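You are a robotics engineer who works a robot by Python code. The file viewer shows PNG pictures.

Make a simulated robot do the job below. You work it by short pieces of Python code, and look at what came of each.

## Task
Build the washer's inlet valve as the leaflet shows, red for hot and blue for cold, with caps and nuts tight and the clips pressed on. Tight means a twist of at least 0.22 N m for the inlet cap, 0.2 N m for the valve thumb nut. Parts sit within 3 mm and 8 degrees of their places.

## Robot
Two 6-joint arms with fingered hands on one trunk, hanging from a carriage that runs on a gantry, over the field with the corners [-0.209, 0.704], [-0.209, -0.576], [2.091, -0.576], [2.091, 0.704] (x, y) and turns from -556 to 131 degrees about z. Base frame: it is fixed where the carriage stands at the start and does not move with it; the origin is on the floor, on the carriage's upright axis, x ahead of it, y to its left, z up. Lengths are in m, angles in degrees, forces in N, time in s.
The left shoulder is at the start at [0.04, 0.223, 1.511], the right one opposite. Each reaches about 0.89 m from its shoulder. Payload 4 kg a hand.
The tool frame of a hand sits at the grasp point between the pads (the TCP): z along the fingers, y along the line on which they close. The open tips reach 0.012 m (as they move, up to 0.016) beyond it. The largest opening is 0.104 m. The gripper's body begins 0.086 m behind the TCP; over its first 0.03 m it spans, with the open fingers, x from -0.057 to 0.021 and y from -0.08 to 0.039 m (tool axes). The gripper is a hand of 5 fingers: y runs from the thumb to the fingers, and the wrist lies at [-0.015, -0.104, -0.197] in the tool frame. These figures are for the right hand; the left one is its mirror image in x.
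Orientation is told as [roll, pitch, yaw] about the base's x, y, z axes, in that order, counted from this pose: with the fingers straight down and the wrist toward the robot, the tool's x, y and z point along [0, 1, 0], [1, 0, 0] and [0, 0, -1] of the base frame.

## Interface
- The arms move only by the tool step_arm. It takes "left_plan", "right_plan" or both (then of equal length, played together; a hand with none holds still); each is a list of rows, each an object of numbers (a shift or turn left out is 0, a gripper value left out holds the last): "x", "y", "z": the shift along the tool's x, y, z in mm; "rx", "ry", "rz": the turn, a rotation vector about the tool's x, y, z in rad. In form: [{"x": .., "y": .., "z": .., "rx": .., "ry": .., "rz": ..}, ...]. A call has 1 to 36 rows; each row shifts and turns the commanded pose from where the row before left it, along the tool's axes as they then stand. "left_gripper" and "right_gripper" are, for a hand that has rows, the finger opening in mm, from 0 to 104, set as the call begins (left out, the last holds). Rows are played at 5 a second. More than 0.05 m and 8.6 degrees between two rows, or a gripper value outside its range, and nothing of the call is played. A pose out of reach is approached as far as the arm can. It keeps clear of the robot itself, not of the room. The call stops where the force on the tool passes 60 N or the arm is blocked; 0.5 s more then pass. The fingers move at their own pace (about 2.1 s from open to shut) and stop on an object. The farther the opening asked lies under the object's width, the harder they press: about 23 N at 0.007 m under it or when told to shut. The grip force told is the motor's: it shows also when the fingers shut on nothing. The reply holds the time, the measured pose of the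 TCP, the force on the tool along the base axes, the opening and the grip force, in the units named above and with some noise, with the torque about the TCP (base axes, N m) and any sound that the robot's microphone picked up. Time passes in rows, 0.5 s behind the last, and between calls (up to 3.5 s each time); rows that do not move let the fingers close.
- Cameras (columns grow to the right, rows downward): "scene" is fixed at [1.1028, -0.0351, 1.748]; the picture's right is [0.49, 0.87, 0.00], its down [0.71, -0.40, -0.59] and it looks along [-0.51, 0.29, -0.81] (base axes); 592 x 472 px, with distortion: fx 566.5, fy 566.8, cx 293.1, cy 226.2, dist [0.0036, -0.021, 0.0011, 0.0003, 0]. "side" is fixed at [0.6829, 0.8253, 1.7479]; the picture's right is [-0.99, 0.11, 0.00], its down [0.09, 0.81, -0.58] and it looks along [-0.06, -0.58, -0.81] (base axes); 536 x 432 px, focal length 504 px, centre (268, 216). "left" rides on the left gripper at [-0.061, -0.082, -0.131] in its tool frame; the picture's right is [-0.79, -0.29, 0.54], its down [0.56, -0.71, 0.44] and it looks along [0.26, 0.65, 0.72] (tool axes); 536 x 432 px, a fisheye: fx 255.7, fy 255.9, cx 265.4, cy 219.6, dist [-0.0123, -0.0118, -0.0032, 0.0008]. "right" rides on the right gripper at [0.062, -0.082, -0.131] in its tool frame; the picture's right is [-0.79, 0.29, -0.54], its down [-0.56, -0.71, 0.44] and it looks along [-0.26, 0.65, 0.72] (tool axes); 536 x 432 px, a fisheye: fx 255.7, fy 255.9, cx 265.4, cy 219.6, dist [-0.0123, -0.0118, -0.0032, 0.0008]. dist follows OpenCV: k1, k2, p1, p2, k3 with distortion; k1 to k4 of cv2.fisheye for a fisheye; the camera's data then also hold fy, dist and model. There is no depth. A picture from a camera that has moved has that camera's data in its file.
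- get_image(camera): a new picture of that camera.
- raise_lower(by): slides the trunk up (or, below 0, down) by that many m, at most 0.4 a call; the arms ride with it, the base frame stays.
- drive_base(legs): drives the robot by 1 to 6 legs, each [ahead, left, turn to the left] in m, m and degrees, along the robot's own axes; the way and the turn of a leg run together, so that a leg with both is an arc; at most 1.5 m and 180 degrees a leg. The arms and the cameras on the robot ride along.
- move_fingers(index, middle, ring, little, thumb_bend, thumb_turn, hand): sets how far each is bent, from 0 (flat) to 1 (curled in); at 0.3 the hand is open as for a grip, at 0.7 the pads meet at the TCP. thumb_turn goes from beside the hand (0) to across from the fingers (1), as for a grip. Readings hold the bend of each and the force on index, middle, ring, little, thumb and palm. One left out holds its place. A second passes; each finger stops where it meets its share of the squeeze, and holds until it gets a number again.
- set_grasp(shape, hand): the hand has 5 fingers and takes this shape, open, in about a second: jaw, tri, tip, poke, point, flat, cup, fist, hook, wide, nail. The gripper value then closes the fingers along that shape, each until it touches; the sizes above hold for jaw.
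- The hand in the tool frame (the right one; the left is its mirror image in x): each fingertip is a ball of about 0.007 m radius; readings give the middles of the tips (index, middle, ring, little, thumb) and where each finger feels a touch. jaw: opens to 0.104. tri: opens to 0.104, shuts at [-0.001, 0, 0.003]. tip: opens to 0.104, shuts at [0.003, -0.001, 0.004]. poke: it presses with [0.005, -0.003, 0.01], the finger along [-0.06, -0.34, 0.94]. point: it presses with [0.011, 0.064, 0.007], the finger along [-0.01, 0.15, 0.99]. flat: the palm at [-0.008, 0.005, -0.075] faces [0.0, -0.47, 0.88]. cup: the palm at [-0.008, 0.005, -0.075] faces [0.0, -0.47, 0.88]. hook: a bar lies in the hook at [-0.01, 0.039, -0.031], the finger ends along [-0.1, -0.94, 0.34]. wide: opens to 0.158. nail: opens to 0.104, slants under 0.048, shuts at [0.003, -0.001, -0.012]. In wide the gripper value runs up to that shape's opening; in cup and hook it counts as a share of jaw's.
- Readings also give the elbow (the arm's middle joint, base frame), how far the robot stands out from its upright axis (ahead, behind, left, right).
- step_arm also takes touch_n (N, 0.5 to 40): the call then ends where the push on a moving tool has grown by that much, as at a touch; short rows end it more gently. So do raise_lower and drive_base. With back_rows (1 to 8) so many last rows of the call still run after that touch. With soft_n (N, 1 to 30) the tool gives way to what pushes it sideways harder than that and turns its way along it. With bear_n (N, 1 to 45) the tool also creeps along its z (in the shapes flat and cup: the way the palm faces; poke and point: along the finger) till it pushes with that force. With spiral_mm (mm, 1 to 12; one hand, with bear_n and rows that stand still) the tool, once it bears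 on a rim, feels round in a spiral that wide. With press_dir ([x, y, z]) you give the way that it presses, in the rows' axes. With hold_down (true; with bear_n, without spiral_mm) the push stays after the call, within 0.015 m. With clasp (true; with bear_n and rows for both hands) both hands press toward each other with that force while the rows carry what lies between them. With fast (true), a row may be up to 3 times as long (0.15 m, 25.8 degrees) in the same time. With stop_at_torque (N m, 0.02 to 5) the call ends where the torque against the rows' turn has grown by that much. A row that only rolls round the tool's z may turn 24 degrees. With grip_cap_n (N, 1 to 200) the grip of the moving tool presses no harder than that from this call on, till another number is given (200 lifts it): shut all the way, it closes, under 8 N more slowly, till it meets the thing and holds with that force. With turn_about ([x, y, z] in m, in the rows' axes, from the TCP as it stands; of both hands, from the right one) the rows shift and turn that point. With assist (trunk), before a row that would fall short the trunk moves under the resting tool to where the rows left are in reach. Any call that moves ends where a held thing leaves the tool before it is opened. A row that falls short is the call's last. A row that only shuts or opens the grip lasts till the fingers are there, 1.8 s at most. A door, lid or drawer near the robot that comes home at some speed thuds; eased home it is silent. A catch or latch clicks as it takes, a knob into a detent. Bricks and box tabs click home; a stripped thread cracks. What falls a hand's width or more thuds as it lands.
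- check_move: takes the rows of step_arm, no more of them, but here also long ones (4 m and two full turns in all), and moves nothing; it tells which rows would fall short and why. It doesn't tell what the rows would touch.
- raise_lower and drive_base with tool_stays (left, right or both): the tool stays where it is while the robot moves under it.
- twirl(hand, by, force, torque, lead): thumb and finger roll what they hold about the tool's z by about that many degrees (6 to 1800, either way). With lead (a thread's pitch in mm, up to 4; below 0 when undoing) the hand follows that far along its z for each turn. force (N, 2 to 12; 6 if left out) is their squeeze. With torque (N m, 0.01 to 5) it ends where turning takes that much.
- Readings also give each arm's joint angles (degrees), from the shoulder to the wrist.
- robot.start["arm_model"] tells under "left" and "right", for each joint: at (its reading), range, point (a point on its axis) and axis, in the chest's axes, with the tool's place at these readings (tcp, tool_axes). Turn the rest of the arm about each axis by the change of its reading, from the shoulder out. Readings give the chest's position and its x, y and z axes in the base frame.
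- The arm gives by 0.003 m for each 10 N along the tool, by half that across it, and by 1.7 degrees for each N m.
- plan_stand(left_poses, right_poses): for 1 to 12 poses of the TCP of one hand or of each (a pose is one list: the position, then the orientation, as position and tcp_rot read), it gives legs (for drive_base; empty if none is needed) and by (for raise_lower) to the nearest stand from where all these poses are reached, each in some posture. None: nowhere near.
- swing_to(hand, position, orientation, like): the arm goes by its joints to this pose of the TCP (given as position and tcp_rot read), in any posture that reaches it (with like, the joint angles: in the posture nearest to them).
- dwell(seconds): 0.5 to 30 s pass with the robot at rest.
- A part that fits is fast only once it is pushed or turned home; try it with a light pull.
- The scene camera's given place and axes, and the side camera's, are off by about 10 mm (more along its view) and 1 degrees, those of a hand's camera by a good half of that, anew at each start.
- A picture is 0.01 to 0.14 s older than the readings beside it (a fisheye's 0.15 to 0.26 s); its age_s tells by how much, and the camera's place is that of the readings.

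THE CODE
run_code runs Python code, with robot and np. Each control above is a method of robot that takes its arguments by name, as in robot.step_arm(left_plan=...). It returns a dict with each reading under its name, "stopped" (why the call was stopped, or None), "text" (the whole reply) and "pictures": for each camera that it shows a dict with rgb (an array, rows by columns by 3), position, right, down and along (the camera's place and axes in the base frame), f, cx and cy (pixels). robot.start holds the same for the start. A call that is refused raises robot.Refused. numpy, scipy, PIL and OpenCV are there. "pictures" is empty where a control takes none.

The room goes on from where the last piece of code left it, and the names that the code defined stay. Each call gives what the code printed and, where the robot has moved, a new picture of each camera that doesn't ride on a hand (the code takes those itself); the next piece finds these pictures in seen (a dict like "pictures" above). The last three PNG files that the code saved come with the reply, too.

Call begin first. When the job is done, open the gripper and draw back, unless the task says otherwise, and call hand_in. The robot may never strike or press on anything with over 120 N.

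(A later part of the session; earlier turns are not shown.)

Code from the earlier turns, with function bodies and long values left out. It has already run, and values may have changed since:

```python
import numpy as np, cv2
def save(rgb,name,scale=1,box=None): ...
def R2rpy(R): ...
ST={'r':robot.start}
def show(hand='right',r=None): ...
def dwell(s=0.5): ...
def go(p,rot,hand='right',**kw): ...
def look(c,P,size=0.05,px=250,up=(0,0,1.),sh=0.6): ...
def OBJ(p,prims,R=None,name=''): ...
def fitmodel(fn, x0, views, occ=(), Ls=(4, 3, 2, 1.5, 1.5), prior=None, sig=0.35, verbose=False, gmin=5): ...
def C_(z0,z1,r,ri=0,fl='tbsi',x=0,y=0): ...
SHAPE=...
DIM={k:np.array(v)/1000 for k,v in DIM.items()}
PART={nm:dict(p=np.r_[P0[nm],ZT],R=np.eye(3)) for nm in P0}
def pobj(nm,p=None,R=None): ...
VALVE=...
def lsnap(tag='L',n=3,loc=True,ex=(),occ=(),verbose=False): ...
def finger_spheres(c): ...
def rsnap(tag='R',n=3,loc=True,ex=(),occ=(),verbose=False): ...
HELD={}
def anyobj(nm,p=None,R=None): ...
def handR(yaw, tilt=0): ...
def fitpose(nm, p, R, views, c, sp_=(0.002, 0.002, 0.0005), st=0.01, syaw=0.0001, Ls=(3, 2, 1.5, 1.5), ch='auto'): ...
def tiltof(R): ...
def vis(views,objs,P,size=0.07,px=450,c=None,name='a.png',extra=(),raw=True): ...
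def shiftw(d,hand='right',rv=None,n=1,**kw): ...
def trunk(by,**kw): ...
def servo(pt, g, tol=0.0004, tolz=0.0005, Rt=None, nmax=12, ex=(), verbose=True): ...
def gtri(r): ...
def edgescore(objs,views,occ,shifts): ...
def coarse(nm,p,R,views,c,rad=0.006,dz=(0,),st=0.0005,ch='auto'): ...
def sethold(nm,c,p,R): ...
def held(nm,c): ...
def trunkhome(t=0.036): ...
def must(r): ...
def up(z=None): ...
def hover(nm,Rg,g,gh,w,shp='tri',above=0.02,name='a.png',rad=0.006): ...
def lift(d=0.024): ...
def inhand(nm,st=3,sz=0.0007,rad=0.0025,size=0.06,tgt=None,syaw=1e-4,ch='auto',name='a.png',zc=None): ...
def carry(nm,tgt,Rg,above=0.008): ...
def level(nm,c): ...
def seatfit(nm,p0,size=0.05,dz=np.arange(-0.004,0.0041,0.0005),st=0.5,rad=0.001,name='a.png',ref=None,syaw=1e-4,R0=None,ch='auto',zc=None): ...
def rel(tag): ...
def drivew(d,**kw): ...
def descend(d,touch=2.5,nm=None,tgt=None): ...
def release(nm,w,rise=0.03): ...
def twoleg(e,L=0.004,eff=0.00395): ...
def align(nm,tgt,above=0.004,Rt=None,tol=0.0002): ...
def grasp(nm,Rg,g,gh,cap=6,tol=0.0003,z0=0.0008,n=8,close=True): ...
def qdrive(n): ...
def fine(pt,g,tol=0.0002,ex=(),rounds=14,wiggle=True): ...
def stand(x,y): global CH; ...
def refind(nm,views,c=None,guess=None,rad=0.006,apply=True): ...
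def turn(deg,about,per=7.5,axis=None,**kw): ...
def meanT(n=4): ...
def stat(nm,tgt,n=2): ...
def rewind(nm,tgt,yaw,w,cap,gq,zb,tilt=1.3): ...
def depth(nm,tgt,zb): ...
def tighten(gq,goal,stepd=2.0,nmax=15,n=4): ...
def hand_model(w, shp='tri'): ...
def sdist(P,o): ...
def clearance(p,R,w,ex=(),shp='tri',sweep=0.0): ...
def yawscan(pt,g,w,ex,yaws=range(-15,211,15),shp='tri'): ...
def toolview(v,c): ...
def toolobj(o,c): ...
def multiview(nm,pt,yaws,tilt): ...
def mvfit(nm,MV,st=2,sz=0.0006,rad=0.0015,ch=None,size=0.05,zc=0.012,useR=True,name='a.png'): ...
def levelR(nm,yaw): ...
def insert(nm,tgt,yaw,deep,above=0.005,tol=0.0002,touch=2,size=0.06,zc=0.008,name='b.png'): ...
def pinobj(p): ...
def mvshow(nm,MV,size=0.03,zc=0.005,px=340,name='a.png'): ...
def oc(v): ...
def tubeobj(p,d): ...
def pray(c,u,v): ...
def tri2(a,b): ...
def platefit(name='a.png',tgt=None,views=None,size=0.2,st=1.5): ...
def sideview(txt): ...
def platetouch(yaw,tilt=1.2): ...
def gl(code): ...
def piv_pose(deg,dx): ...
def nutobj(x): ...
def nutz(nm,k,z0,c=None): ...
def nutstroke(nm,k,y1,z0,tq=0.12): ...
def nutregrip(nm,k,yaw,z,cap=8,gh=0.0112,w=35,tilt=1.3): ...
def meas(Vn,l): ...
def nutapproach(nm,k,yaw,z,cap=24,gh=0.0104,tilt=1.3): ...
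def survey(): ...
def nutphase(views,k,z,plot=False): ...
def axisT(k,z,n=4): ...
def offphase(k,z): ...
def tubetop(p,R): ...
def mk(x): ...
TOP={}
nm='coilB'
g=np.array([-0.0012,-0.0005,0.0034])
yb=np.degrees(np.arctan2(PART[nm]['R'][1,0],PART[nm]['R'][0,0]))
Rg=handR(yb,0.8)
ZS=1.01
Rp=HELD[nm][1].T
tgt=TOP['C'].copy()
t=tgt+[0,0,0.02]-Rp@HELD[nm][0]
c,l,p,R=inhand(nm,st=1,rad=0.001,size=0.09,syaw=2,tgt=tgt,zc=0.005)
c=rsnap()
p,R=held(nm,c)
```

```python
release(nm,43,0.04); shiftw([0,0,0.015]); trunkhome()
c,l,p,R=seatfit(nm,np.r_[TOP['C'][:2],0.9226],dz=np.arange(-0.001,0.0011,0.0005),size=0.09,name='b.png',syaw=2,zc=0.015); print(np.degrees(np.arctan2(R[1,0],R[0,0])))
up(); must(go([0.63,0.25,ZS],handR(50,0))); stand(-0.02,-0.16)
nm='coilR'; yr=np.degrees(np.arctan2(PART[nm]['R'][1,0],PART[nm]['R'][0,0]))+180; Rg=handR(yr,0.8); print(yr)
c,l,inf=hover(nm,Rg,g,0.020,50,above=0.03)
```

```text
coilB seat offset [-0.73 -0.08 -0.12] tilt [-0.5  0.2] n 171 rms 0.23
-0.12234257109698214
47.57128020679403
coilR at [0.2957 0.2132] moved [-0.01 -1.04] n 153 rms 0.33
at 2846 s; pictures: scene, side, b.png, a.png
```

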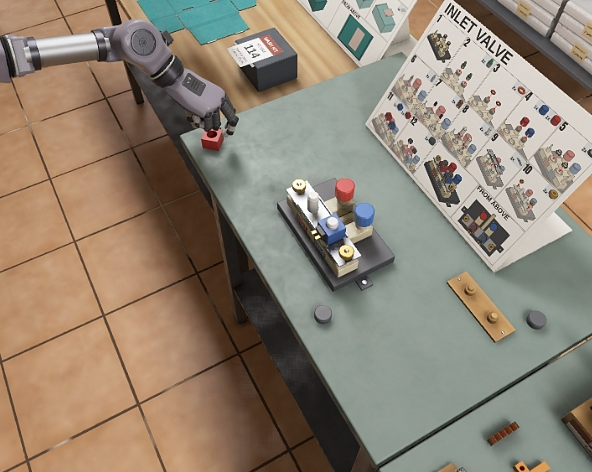

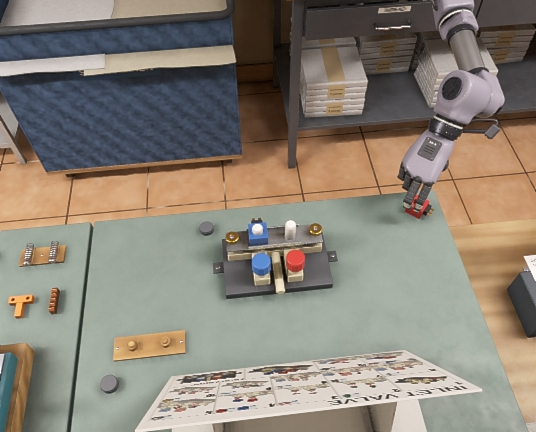

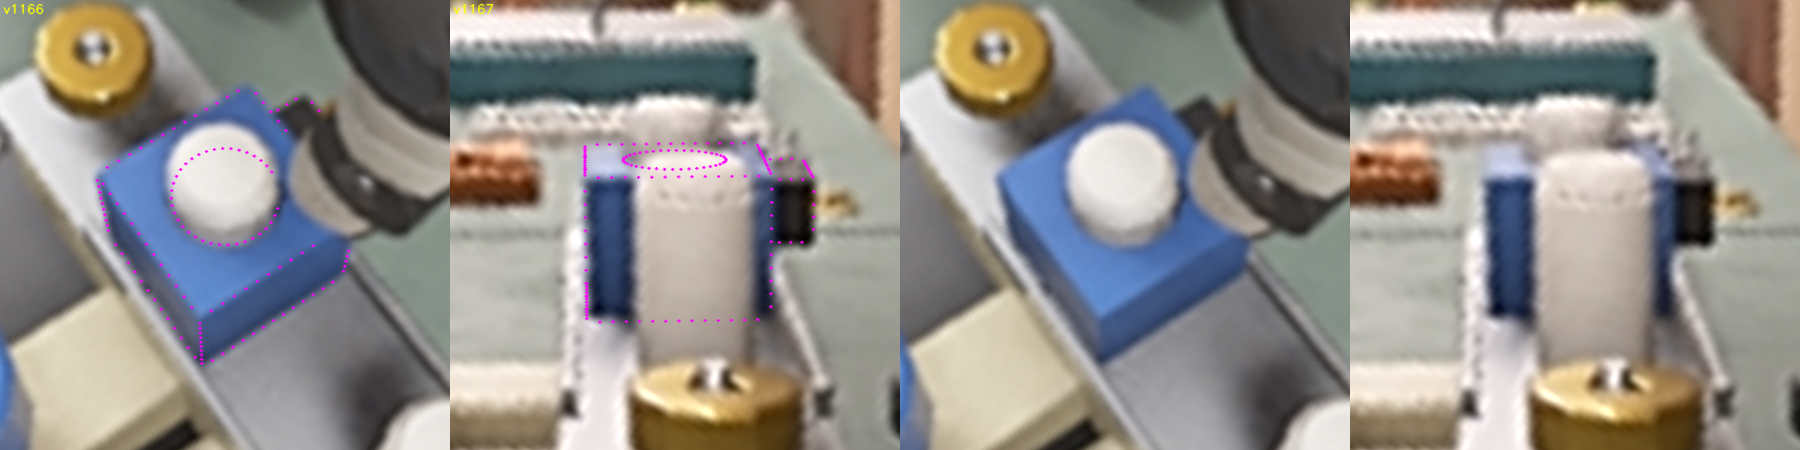

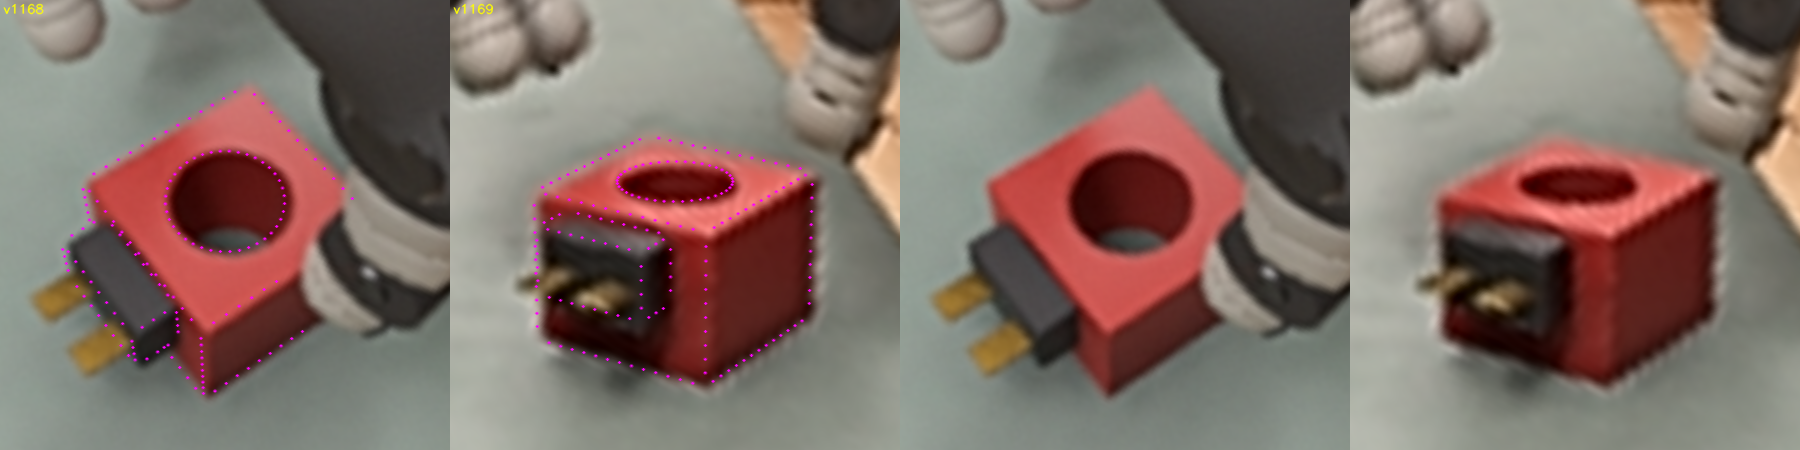

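```python
refind(nm,[c,l],c,rad=0.002); yr=np.degrees(np.arctan2(PART[nm]['R'][1,0],PART[nm]['R'][0,0]))+180; print(yr)
Rg=handR(yr,0.8); g=np.array([-0.001,0.0002,0.0034]); c=servo(PART[nm]['p']+[0,0,0.045],g,tol=0.001,tolz=0.003,Rt=Rg,nmax=3,ex=(nm,))
c=grasp(nm,Rg,g,0.020,cap=12,z0=0.0,tol=0.0006); lift()
c,l,p,R=inhand(nm,st=2,rad=0.0015,size=0.08,syaw=2,name='b.png'); print(HELD[nm][0]*1000)
must(go([0.30,0.25,ZS],handR(115,0.8))); stand(0.28,-0.125)
Rp=HELD[nm][1].T; print(R2rpy(Rp)); tgt=TOP['H'].copy()
print(clearance(np.r_[tgt[:2],0.923]-Rp@HELD[nm][0],Rp,42,ex=('tube1',),sweep=0.03))
t=tgt+[0,0,0.02]-Rp@HELD[nm][0]; must(go(t,Rp)); must(go(t-[0,0,0.012],Rp))
c,l,p,R=inhand(nm,st=1,rad=0.001,size=0.09,syaw=2,tgt=tgt,zc=0.005); print(np.degrees(np.arctan2(R[1,0],R[0,0])),HELD[nm][0]*1000); show()
```

```text
coilR at [0.2955 0.2133] moved [-0.21 -0.99] n 348 rms 0.36
47.626676439888826
  err [-1.71 -1.39 -3.42];  err [ 0.53 -0.39  0.1 ];
fine [[0.72, -0.01], [-0.77, 0.25], [0.69, 0.87], [-0.43, -0.46]] -> [-0.43 -0.46 -2.86]
right p [0.2947, 0.2148, 0.8831] rot [0.1, -0.8, 47.6] F [0.3, -0.4, 0.9] T [-0.04, 0.02, -0.02] w 0.0323 gf 12.1 ff [6.0, 5.5, 0.1, 0.1, 11.4, 0.0] q [-14.0, -3.6, 0.0, 86.3, -37.9, -48.2, 60.8]
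grasp pt err [-0.5  -0.32  0.34]
right p [0.295, 0.2118, 1.0107] rot [0.1, -0.9, 47.5] F [-0.1, 0.4, -0.2] T [0.01, -0.01, -0.04] w 0.0323 gf 11.8 ff [5.9, 5.5, 0.1, 0.0, 11.3, 0.1] q [-15.8, -6.7, 0.0, 113.3, -31.6, -68.5, 43.5]
inhand d [ 1.39  0.78 -0.76] tilt [-0.2  0.9] sd [0.12 0.11 0.09 0.33 0.31 0.33] n 294 rms 0.32 
[-1.3666  0.8162 23.8331]
[  0.8288  -1.3927 179.1031]
(np.float64(2.7), 'coilB')
inhand d [0.3  0.4  0.28] tilt [ 1.3 -0.5] sd [0.18 0.09 0.2  0.35 0.51 0.31] n 158 rms 0.34 to tgt [ 0.52 -0.24  8.2 ]
-1.2948533173073713 [-1.7643  0.5284 23.5393]
right p [0.5857, 0.2867, 0.9939] rot [1.1, -1.4, 178.9] F [0.7, 0.5, -1.2] T [0.02, 0.0, 0.03] w 0.0324 gf 12.3 ff [5.6, 5.6, 0.0, 0.0, 11.6, 0.1] q [7.1, 23.8, 0.0, 93.3, 62.8, -97.1, -80.7]
at 2870 s; pictures: scene, side, b.png, a.png
```

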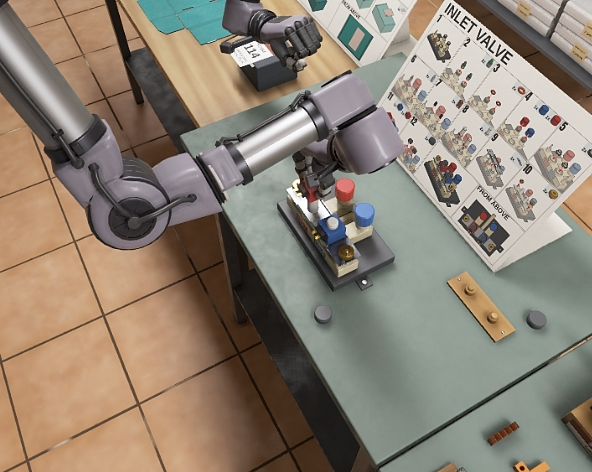

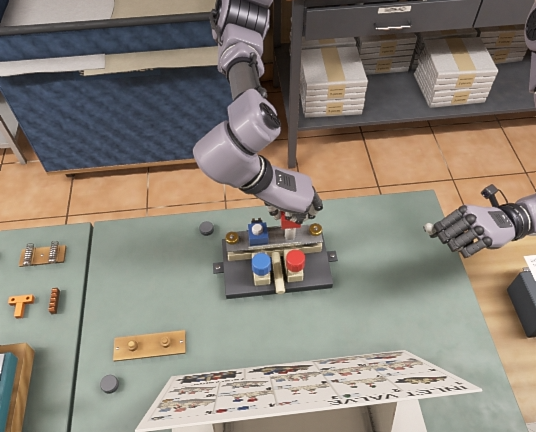

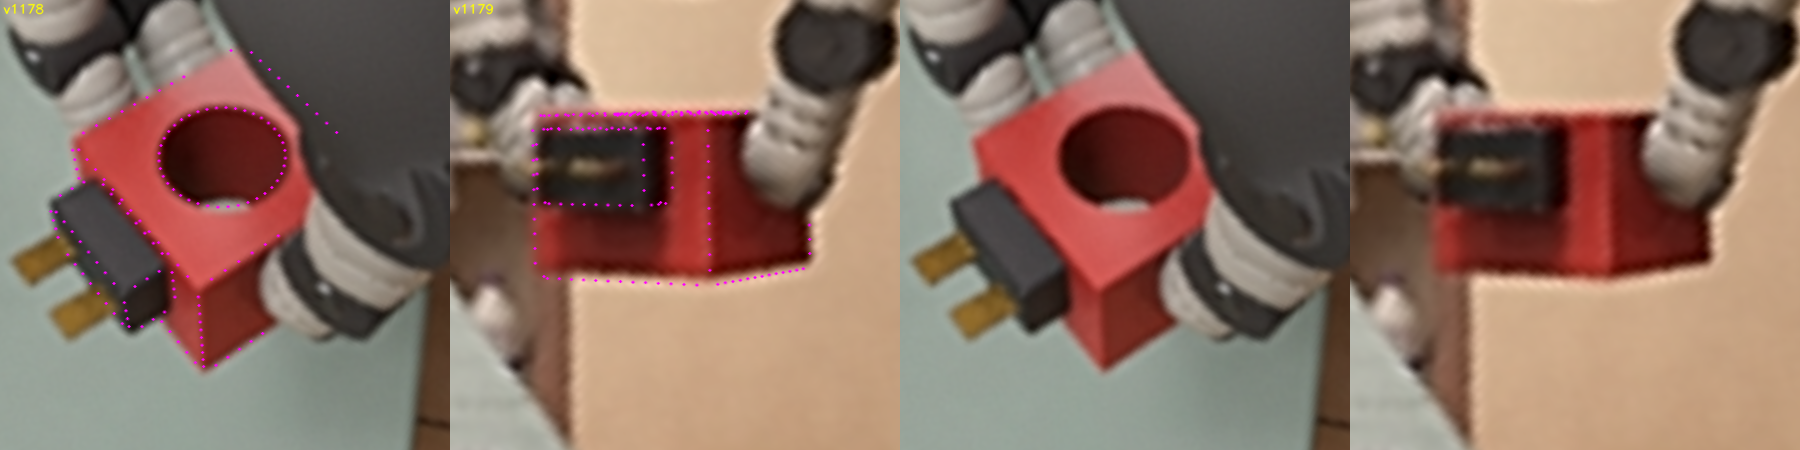

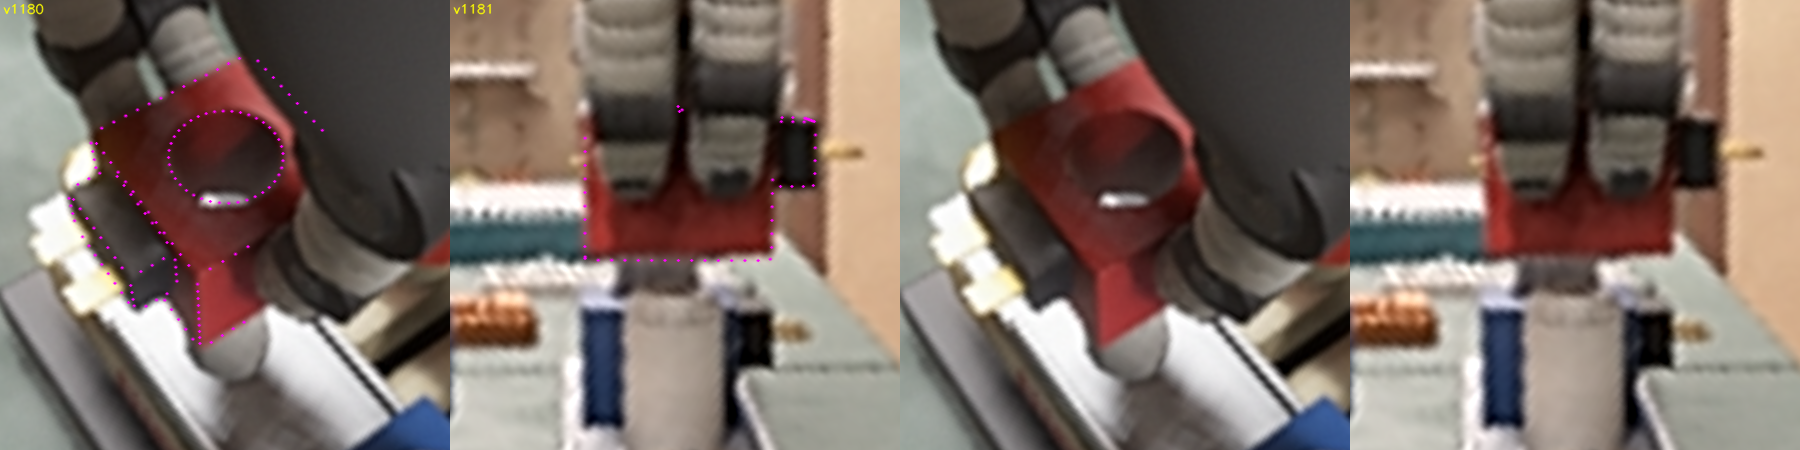

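```python
insert(nm,tgt,180.2,0.041,touch=2.5,size=0.09,zc=0.0)
c=rsnap(); p,R=held(nm,c); print(p,tiltof(R),np.degrees(np.arctan2(R[1,0],R[0,0])))
```

```text
rpy [   1.6   -0.1 -179.8]
fine [[-1.39, 0.01], [-1.35, 2.03], [-3.04, 3.06], [0.04, 0.04]] -> [ 0.04  0.04 -2.45]
STOPPED: the force on the tool changed by as much as was asked; the commanded pose is now the measured one
F [-0.04, 0.35, 0.3] ff [5.9, 4.9, 0.1, 0.1, 10.7, 0.1] bottom-tgt [ -0.33   0.13 -34.09]
[0.5836 0.2878 0.928 ] [-0.1 -0.2] 0.010267832708590463
at 2880 s; pictures: scene, side, b.png
```

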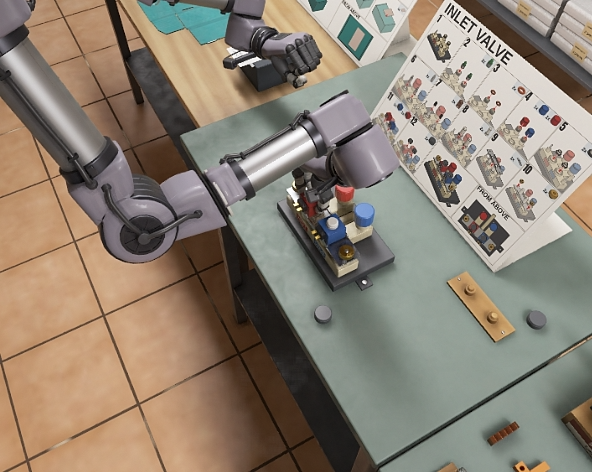

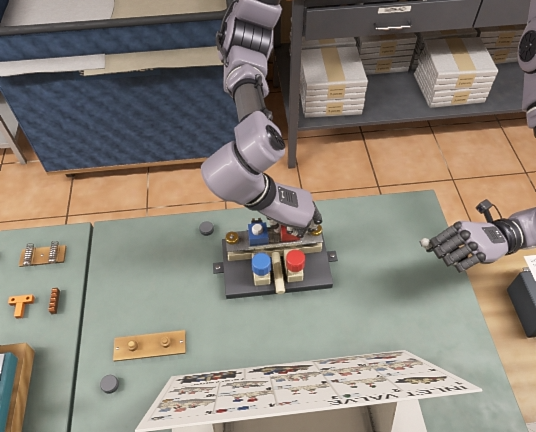

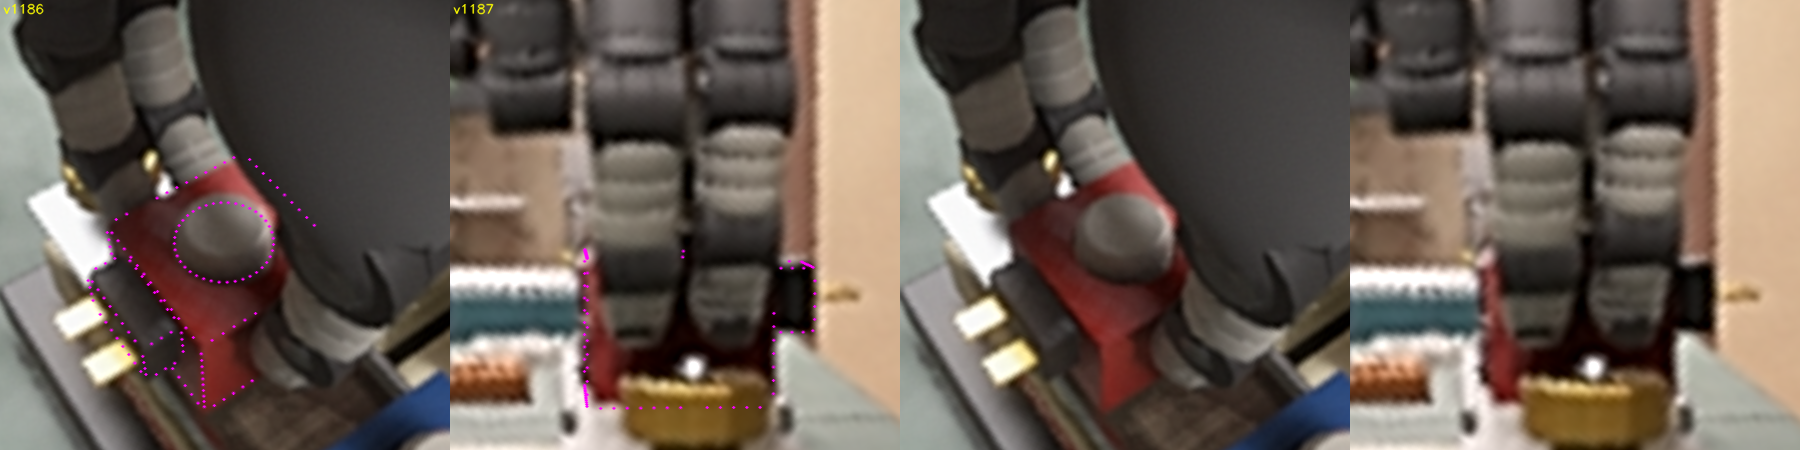

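```python
trunk(0.0015); drivew(np.array([0.0,0.0011])); r=dwell(0.5); print(r['right_mean force']); c=descend(0.009,2.5,nm,tgt)
l=lsnap(ex=(nm,)); p,R=held(nm,c); print(p); vis([c,l],[anyobj(nm,p,R)],p+[0,0,0.005],0.09,c=c)
```

```text
[-0.07, -0.05, -0.51]
STOPPED: the force on the tool changed by as much as was asked; the commanded pose is now the measured one
F [0.28, -0.9, 0.14] ff [5.7, 5.7, 0.0, 0.1, 11.2, 0.0] bottom-tgt [ -0.51   0.87 -39.87]
[0.5834 0.2886 0.9222]
at 2884 s; pictures: scene, side, a.png
```

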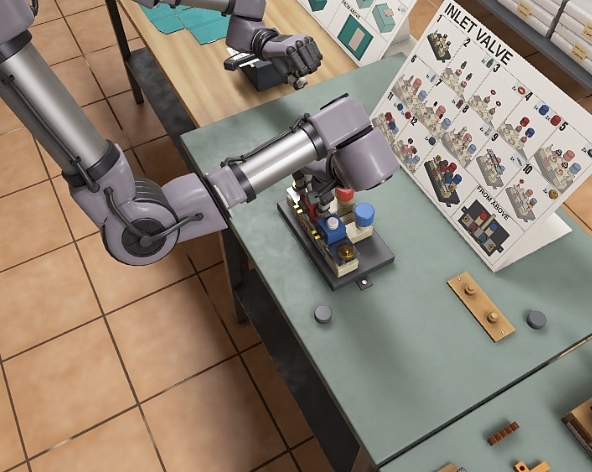

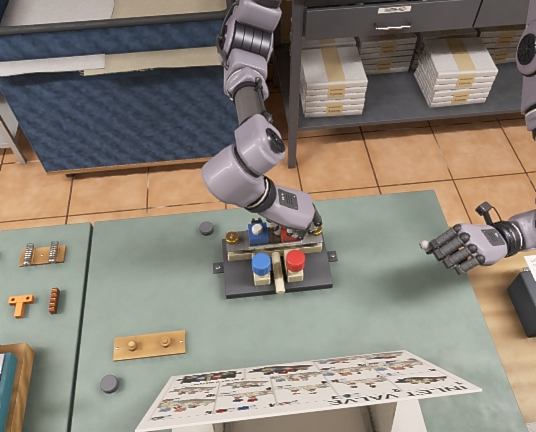

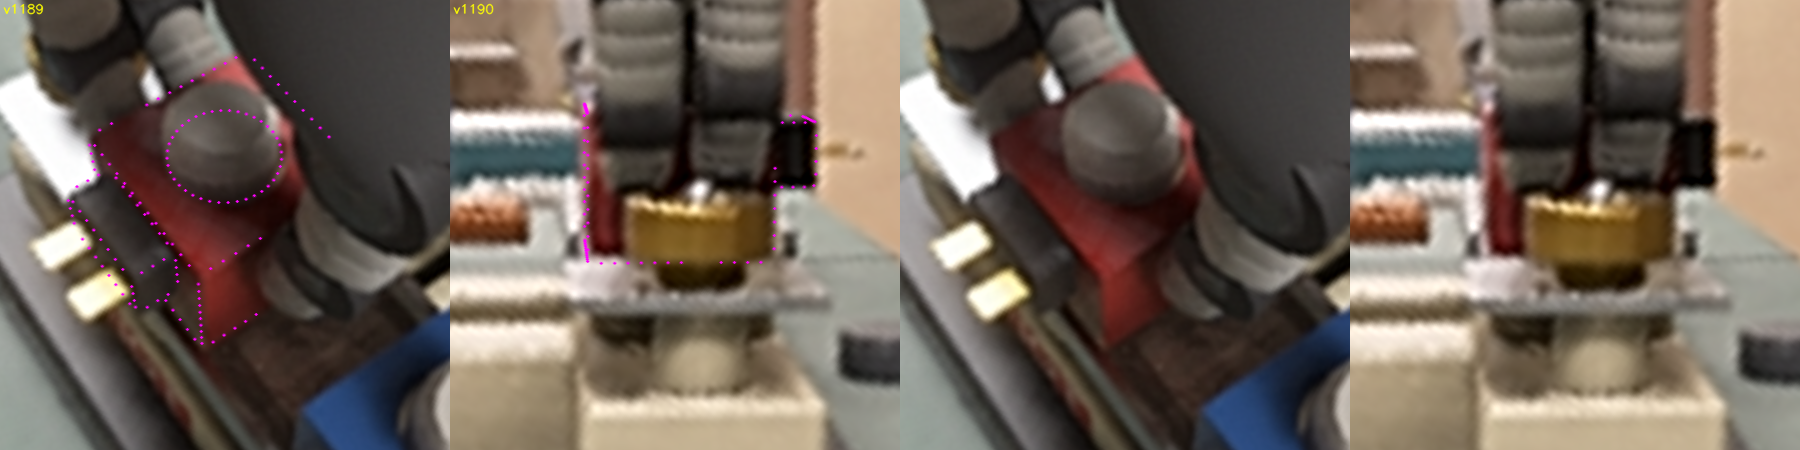

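```python
release(nm,41,0.04); shiftw([0,0,0.015]); trunkhome()
c,l,p,R=seatfit(nm,np.r_[TOP['H'][:2],0.9226],dz=np.arange(-0.001,0.0011,0.0005),size=0.09,name='b.png',syaw=2,zc=0.015); print(np.degrees(np.arctan2(R[1,0],R[0,0])))
Vp=[c]
for (x_,y_,z_,yaw) in ((0.61,0.30,0.99,115),(0.60,0.32,0.99,70),(0.67,0.31,0.99,90),(0.665,0.33,0.99,45),(0.64,0.31,0.99,160)):
    if go([x_,y_,z_],handR(yaw,0)) is not None: Vp.append(rsnap(ex=('tube1','tube2','coilR','coilB')))
def mk(x): return [OBJ(TOP[k]+x[3*i:3*i+3],[C_(-0.011,-0.004,0.0099,0,'s'),C_(-0.004,0,0.0083,0,'t')]) for i,k in enumerate('HC')]
x,inf=fitmodel(lambda x,v:mk(x),np.zeros(6),Vp,lambda v:[finger_spheres(v),pobj('coilR'),pobj('coilB')],(2,1.5,1.2),prior=[0.001,0.001,0.0003]*2); print('tube tops moved',x*1000,inf['n'],inf['rms'])
TOP2={k:TOP[k]+x[3*i:3*i+3] for i,k in enumerate('HC')}
for n in ('coilR','coilB'):
    p,R,inf=fitpose(n,PART[n]['p'],PART[n]['R'],Vp,None,sp_=(0.001,0.001,0.001),st=1,syaw=2,Ls=(2,1.5,1.2)); print(n,p,tiltof(R),np.degrees(np.arctan2(R[1,0],R[0,0])),inf['n']); PART[n]['p']=p; PART[n]['R']=R
ZS=1.0; up(); must(go([0.64,0.25,ZS],handR(90,0))); stand(0.39,-0.125)
nm='clip1'; Rg=handR(90,1.2); g=np.array([-0.0018,-0.0008,0.0034]); print(clearance(PART[nm]['p']+[0,0,0.0095]-Rg@g,Rg,40,(nm,),sweep=0.03))
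c,l,inf=hover(nm,Rg,g,0.0095,40,above=0.025)
```

```text
coilR seat offset [ 0.55  0.86 -0.19] tilt [-0.1  0.1] n 221 rms 0.28
0.23213468891697273
tube tops moved [-0.0292  0.049   0.1552 -0.1209 -0.0232  0.179 ] 325 0.3090222406290838
coilR [0.5844 0.2882 0.9229] [0.6 0.3] 0.792072598761006 733
coilB [0.6476 0.2883 0.9226] [-0.8 -0.2] -0.11812742985233744 651
(np.float64(15.5), 'valve')
clip1 at [0.7511 0.2133] moved [-1.02  0.39] n 58 rms 0.34
at 2911 s; pictures: scene, side, b.png, a.png
```

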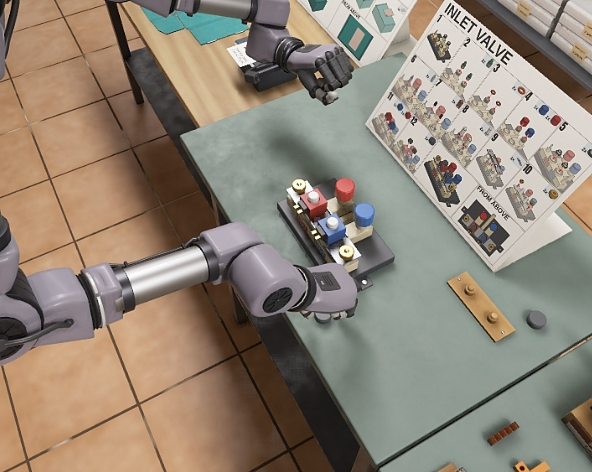

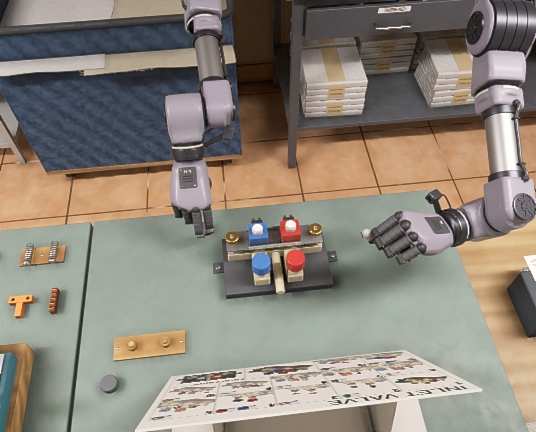

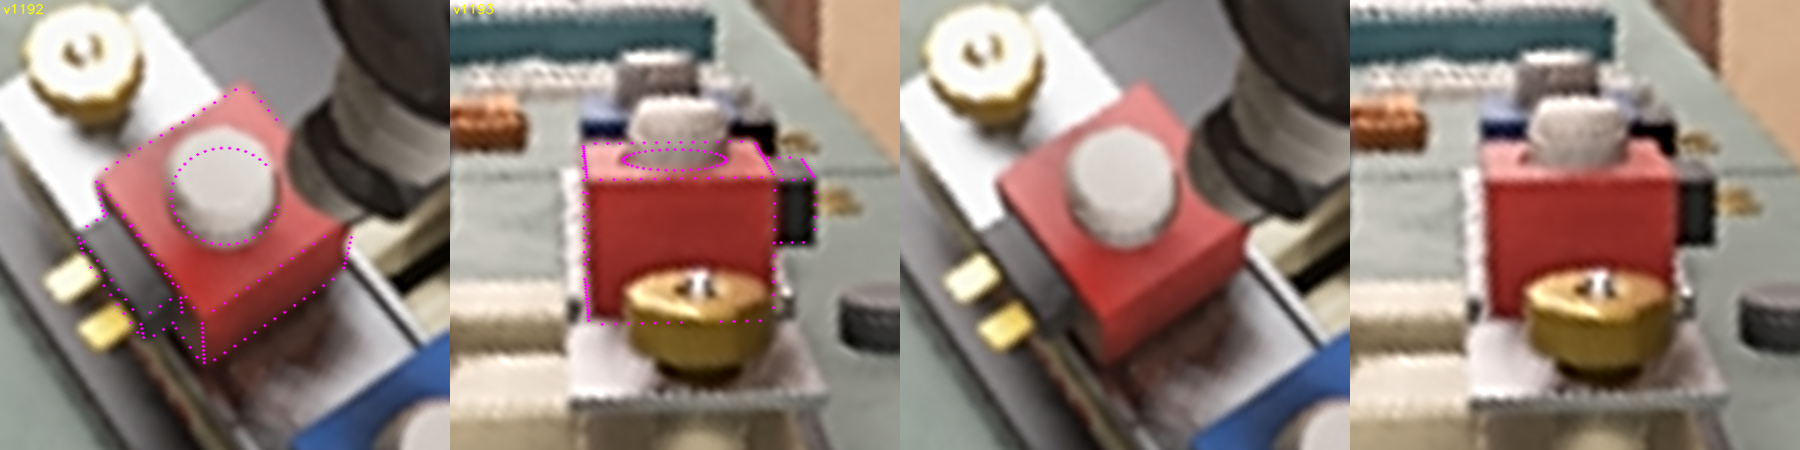

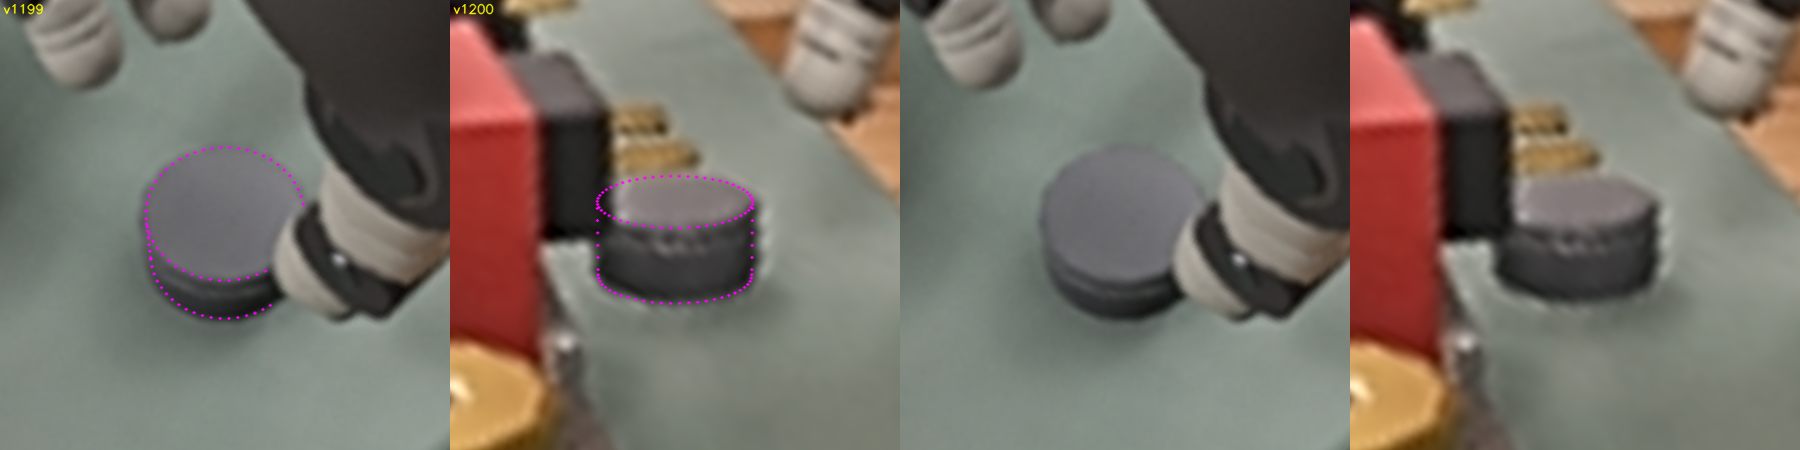

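```python
Vn=[c]
for yaw in (140,45):
    Rv=handR(yaw,0)
    if go(PART[nm]['p']+[0,0,0.06]-Rv@np.array([0.008,0.008,0.0034]),Rv) is not None: Vn.append(rsnap(ex=(nm,)))
def clipobj(x): return OBJ(PART[nm]['p']+[x[0],x[1],0],[C_(0.0005,0.014+x[2],0.0138+x[3],0,'tbs')])
x,inf=fitmodel(lambda x,v:[clipobj(x)],np.r_[-0.0007,0,0,0.0004],Vn,lambda v:[VALVE,finger_spheres(v)],(2,1.5,1.2),prior=[0.001]*4)
print(x*1000,inf['sd']*1000,inf['n'],inf['rms']); vis(Vn,[clipobj(x)],PART[nm]['p']+[0,0,0.008],0.05,px=350,name='b.png')
PART[nm]['p']=PART[nm]['p']+[x[0],x[1],0]; DIM['clip']=np.array([0.014+x[2],0.0138+x[3]]); SHAPE['clip']=lambda d:[C_(0.0005,d[0],d[1])]
must(go(PART[nm]['p']+[0,0,0.03]-Rg@g,Rg))
c=grasp(nm,Rg,g,0.0098,cap=8,z0=0.0,tol=0.0006); lift(); print(np.array(c['tips'])[[0,1,4]]*1000)
MV=multiview(nm,[0.69,0.225,0.985],(90,60,130,175),1.2); mvfit(nm,MV,size=0.05,zc=0.008,rad=0.0018)
```

```text
[-0.2939  0.1189  1.3952  0.6362] [0.0834 0.0875 0.218  0.063 ] 231 0.2900225247831695
fine [[-0.52, -0.58], [0.28, 0.36]] -> [ 0.28  0.36 -2.33]
right p [0.7499, 0.2138, 0.8722] rot [0.4, -1.2, 89.9] F [-0.9, 0.4, 0.0] T [-0.02, 0.02, -0.01] w 0.0239 gf 5.8 ff [3.3, 2.0, 0.1, 0.0, 5.4, 0.1] q [-22.3, 15.4, 0.0, 94.3, 13.5, -33.7, 2.7]
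grasp pt err [ 0.51  0.1  -0.11]
right p [0.7502, 0.2127, 0.9988] rot [0.4, -1.2, 89.9] F [0.2, 0.7, -0.8] T [-0.02, -0.02, -0.01] w 0.0248 gf 5.9 ff [2.6, 2.7, 0.1, 0.0, 5.4, 0.0] q [-30.1, 26.3, 0.0, 119.5, 12.3, -49.8, 17.2]
[[  6.8  17.1   3.8]
 [-10.1  18.2   4.2]
 [  0.7 -20.3   2.9]]
tool pose [-2.75  1.17 12.84] was [-2.37 -0.91 13.31] world tilt [ 3.5 -1.5] sd [0.15 0.19 0.09 0.52 0.43] n 238 rms 0.41
at 2939 s; pictures: scene, side, b.png, a.png
```

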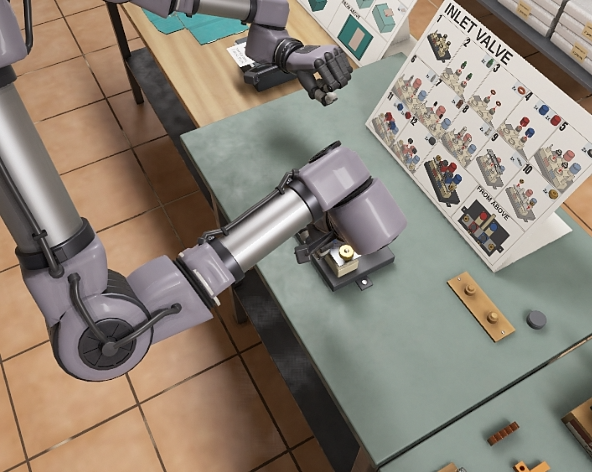

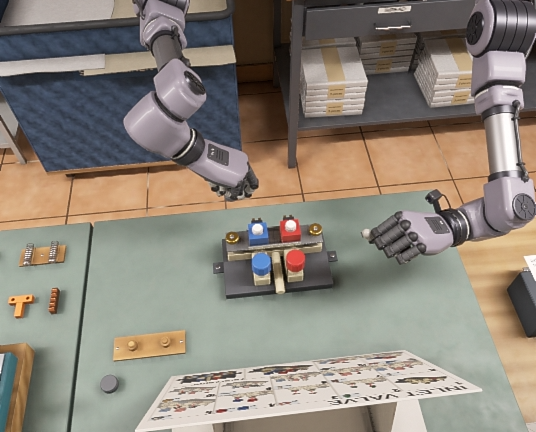

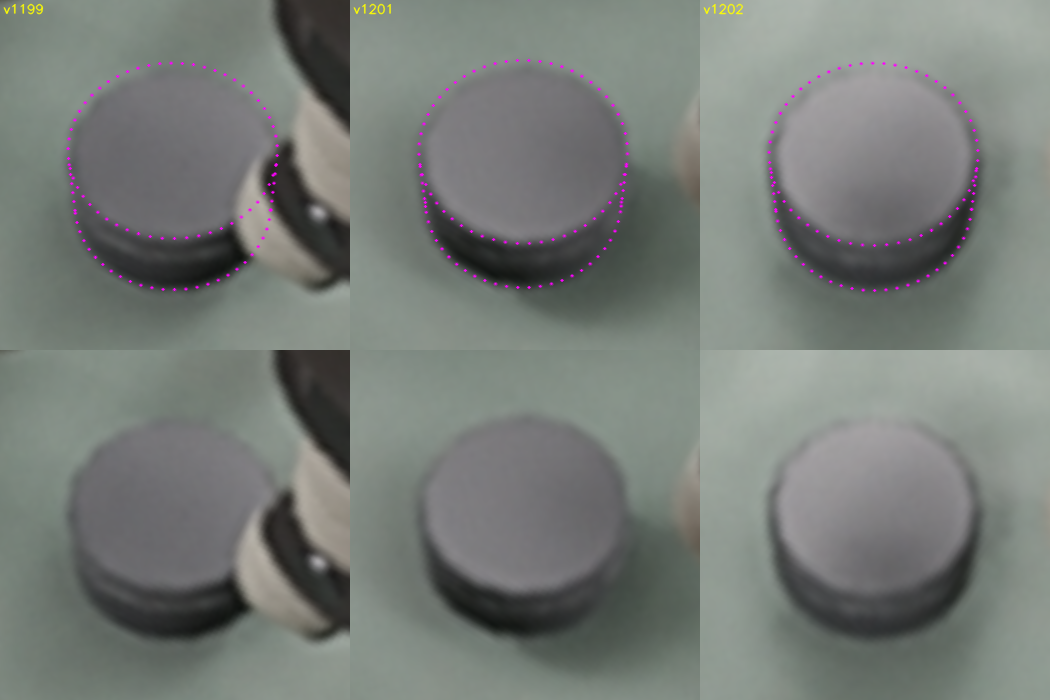

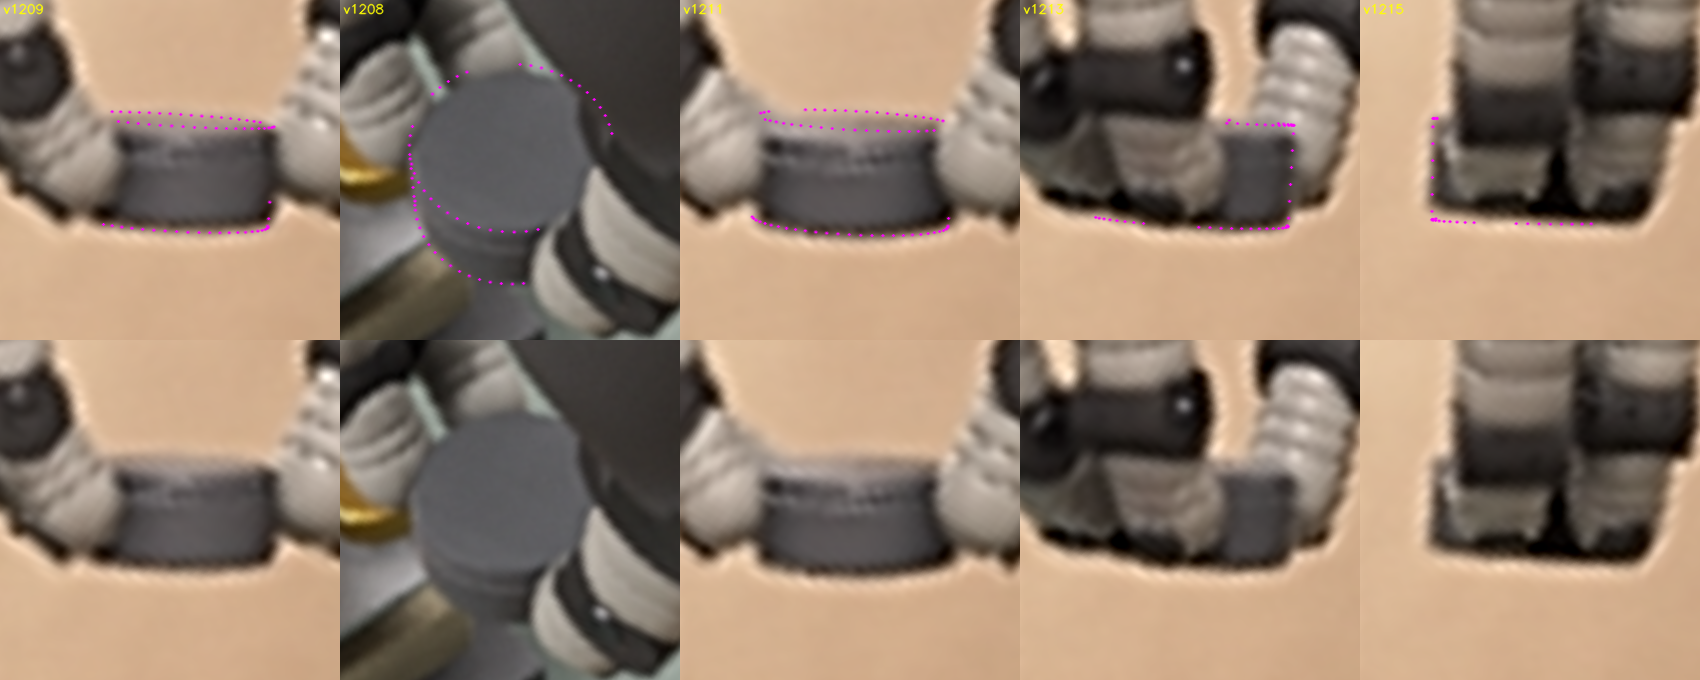

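```python
DIM['clip']=np.array([0.0146,0.0145]); mvfit(nm,MV,size=0.05,zc=0.008,rad=0)
tgt=TOP2['C']; insert(nm,tgt,95,0.013,touch=3,size=0.07,zc=0.0); print(ST['r']['text'][-400:])
```

```text
tool pose [-3.17  1.3  12.62] was [-2.75  1.17 12.84] world tilt [ 2.7 -3.5] sd [0.13 0.21 0.08 0.53 0.38] n 229 rms 0.27
rpy [ 3.3  1.8 95. ]
fine [[0.09, -1.35], [1.02, -1.94], [-0.08, 0.09]] -> [-0.08  0.09 -2.18]
STOPPED: the force on the tool changed by as much as was asked; the commanded pose is now the measured one
F [-0.41, -0.47, 0.45] ff [2.5, 3.7, 0.1, 0.1, 5.9, 0.0] bottom-tgt [ -0.46   0.66 -11.77]
0.0134, 0.0019], -, -, [-0.002, -0.0156, 0.0026]]
right_joint angles: [-10.5, 1.5, 0.0, 110.4, 6.7, -64.8, -3.8]
right_elbow: [0.6212, -0.121, 1.1433]
trunk travel left (down, up): [-0.743, 0.057]
robot x, y, heading: [0.391, -0.1305, 90.5]
stands out: [0.58, 0.094, 0.285, 0.33]
chest position: [0.3887, -0.1273, 1.4902]
chest axes: [[-0.0067, 1.0, 0.0], [-1.0, -0.0067, 0.0001], [0.0001, 0.0, 1.0]]
at 2948 s; pictures: scene, side, a.png, b.png
```

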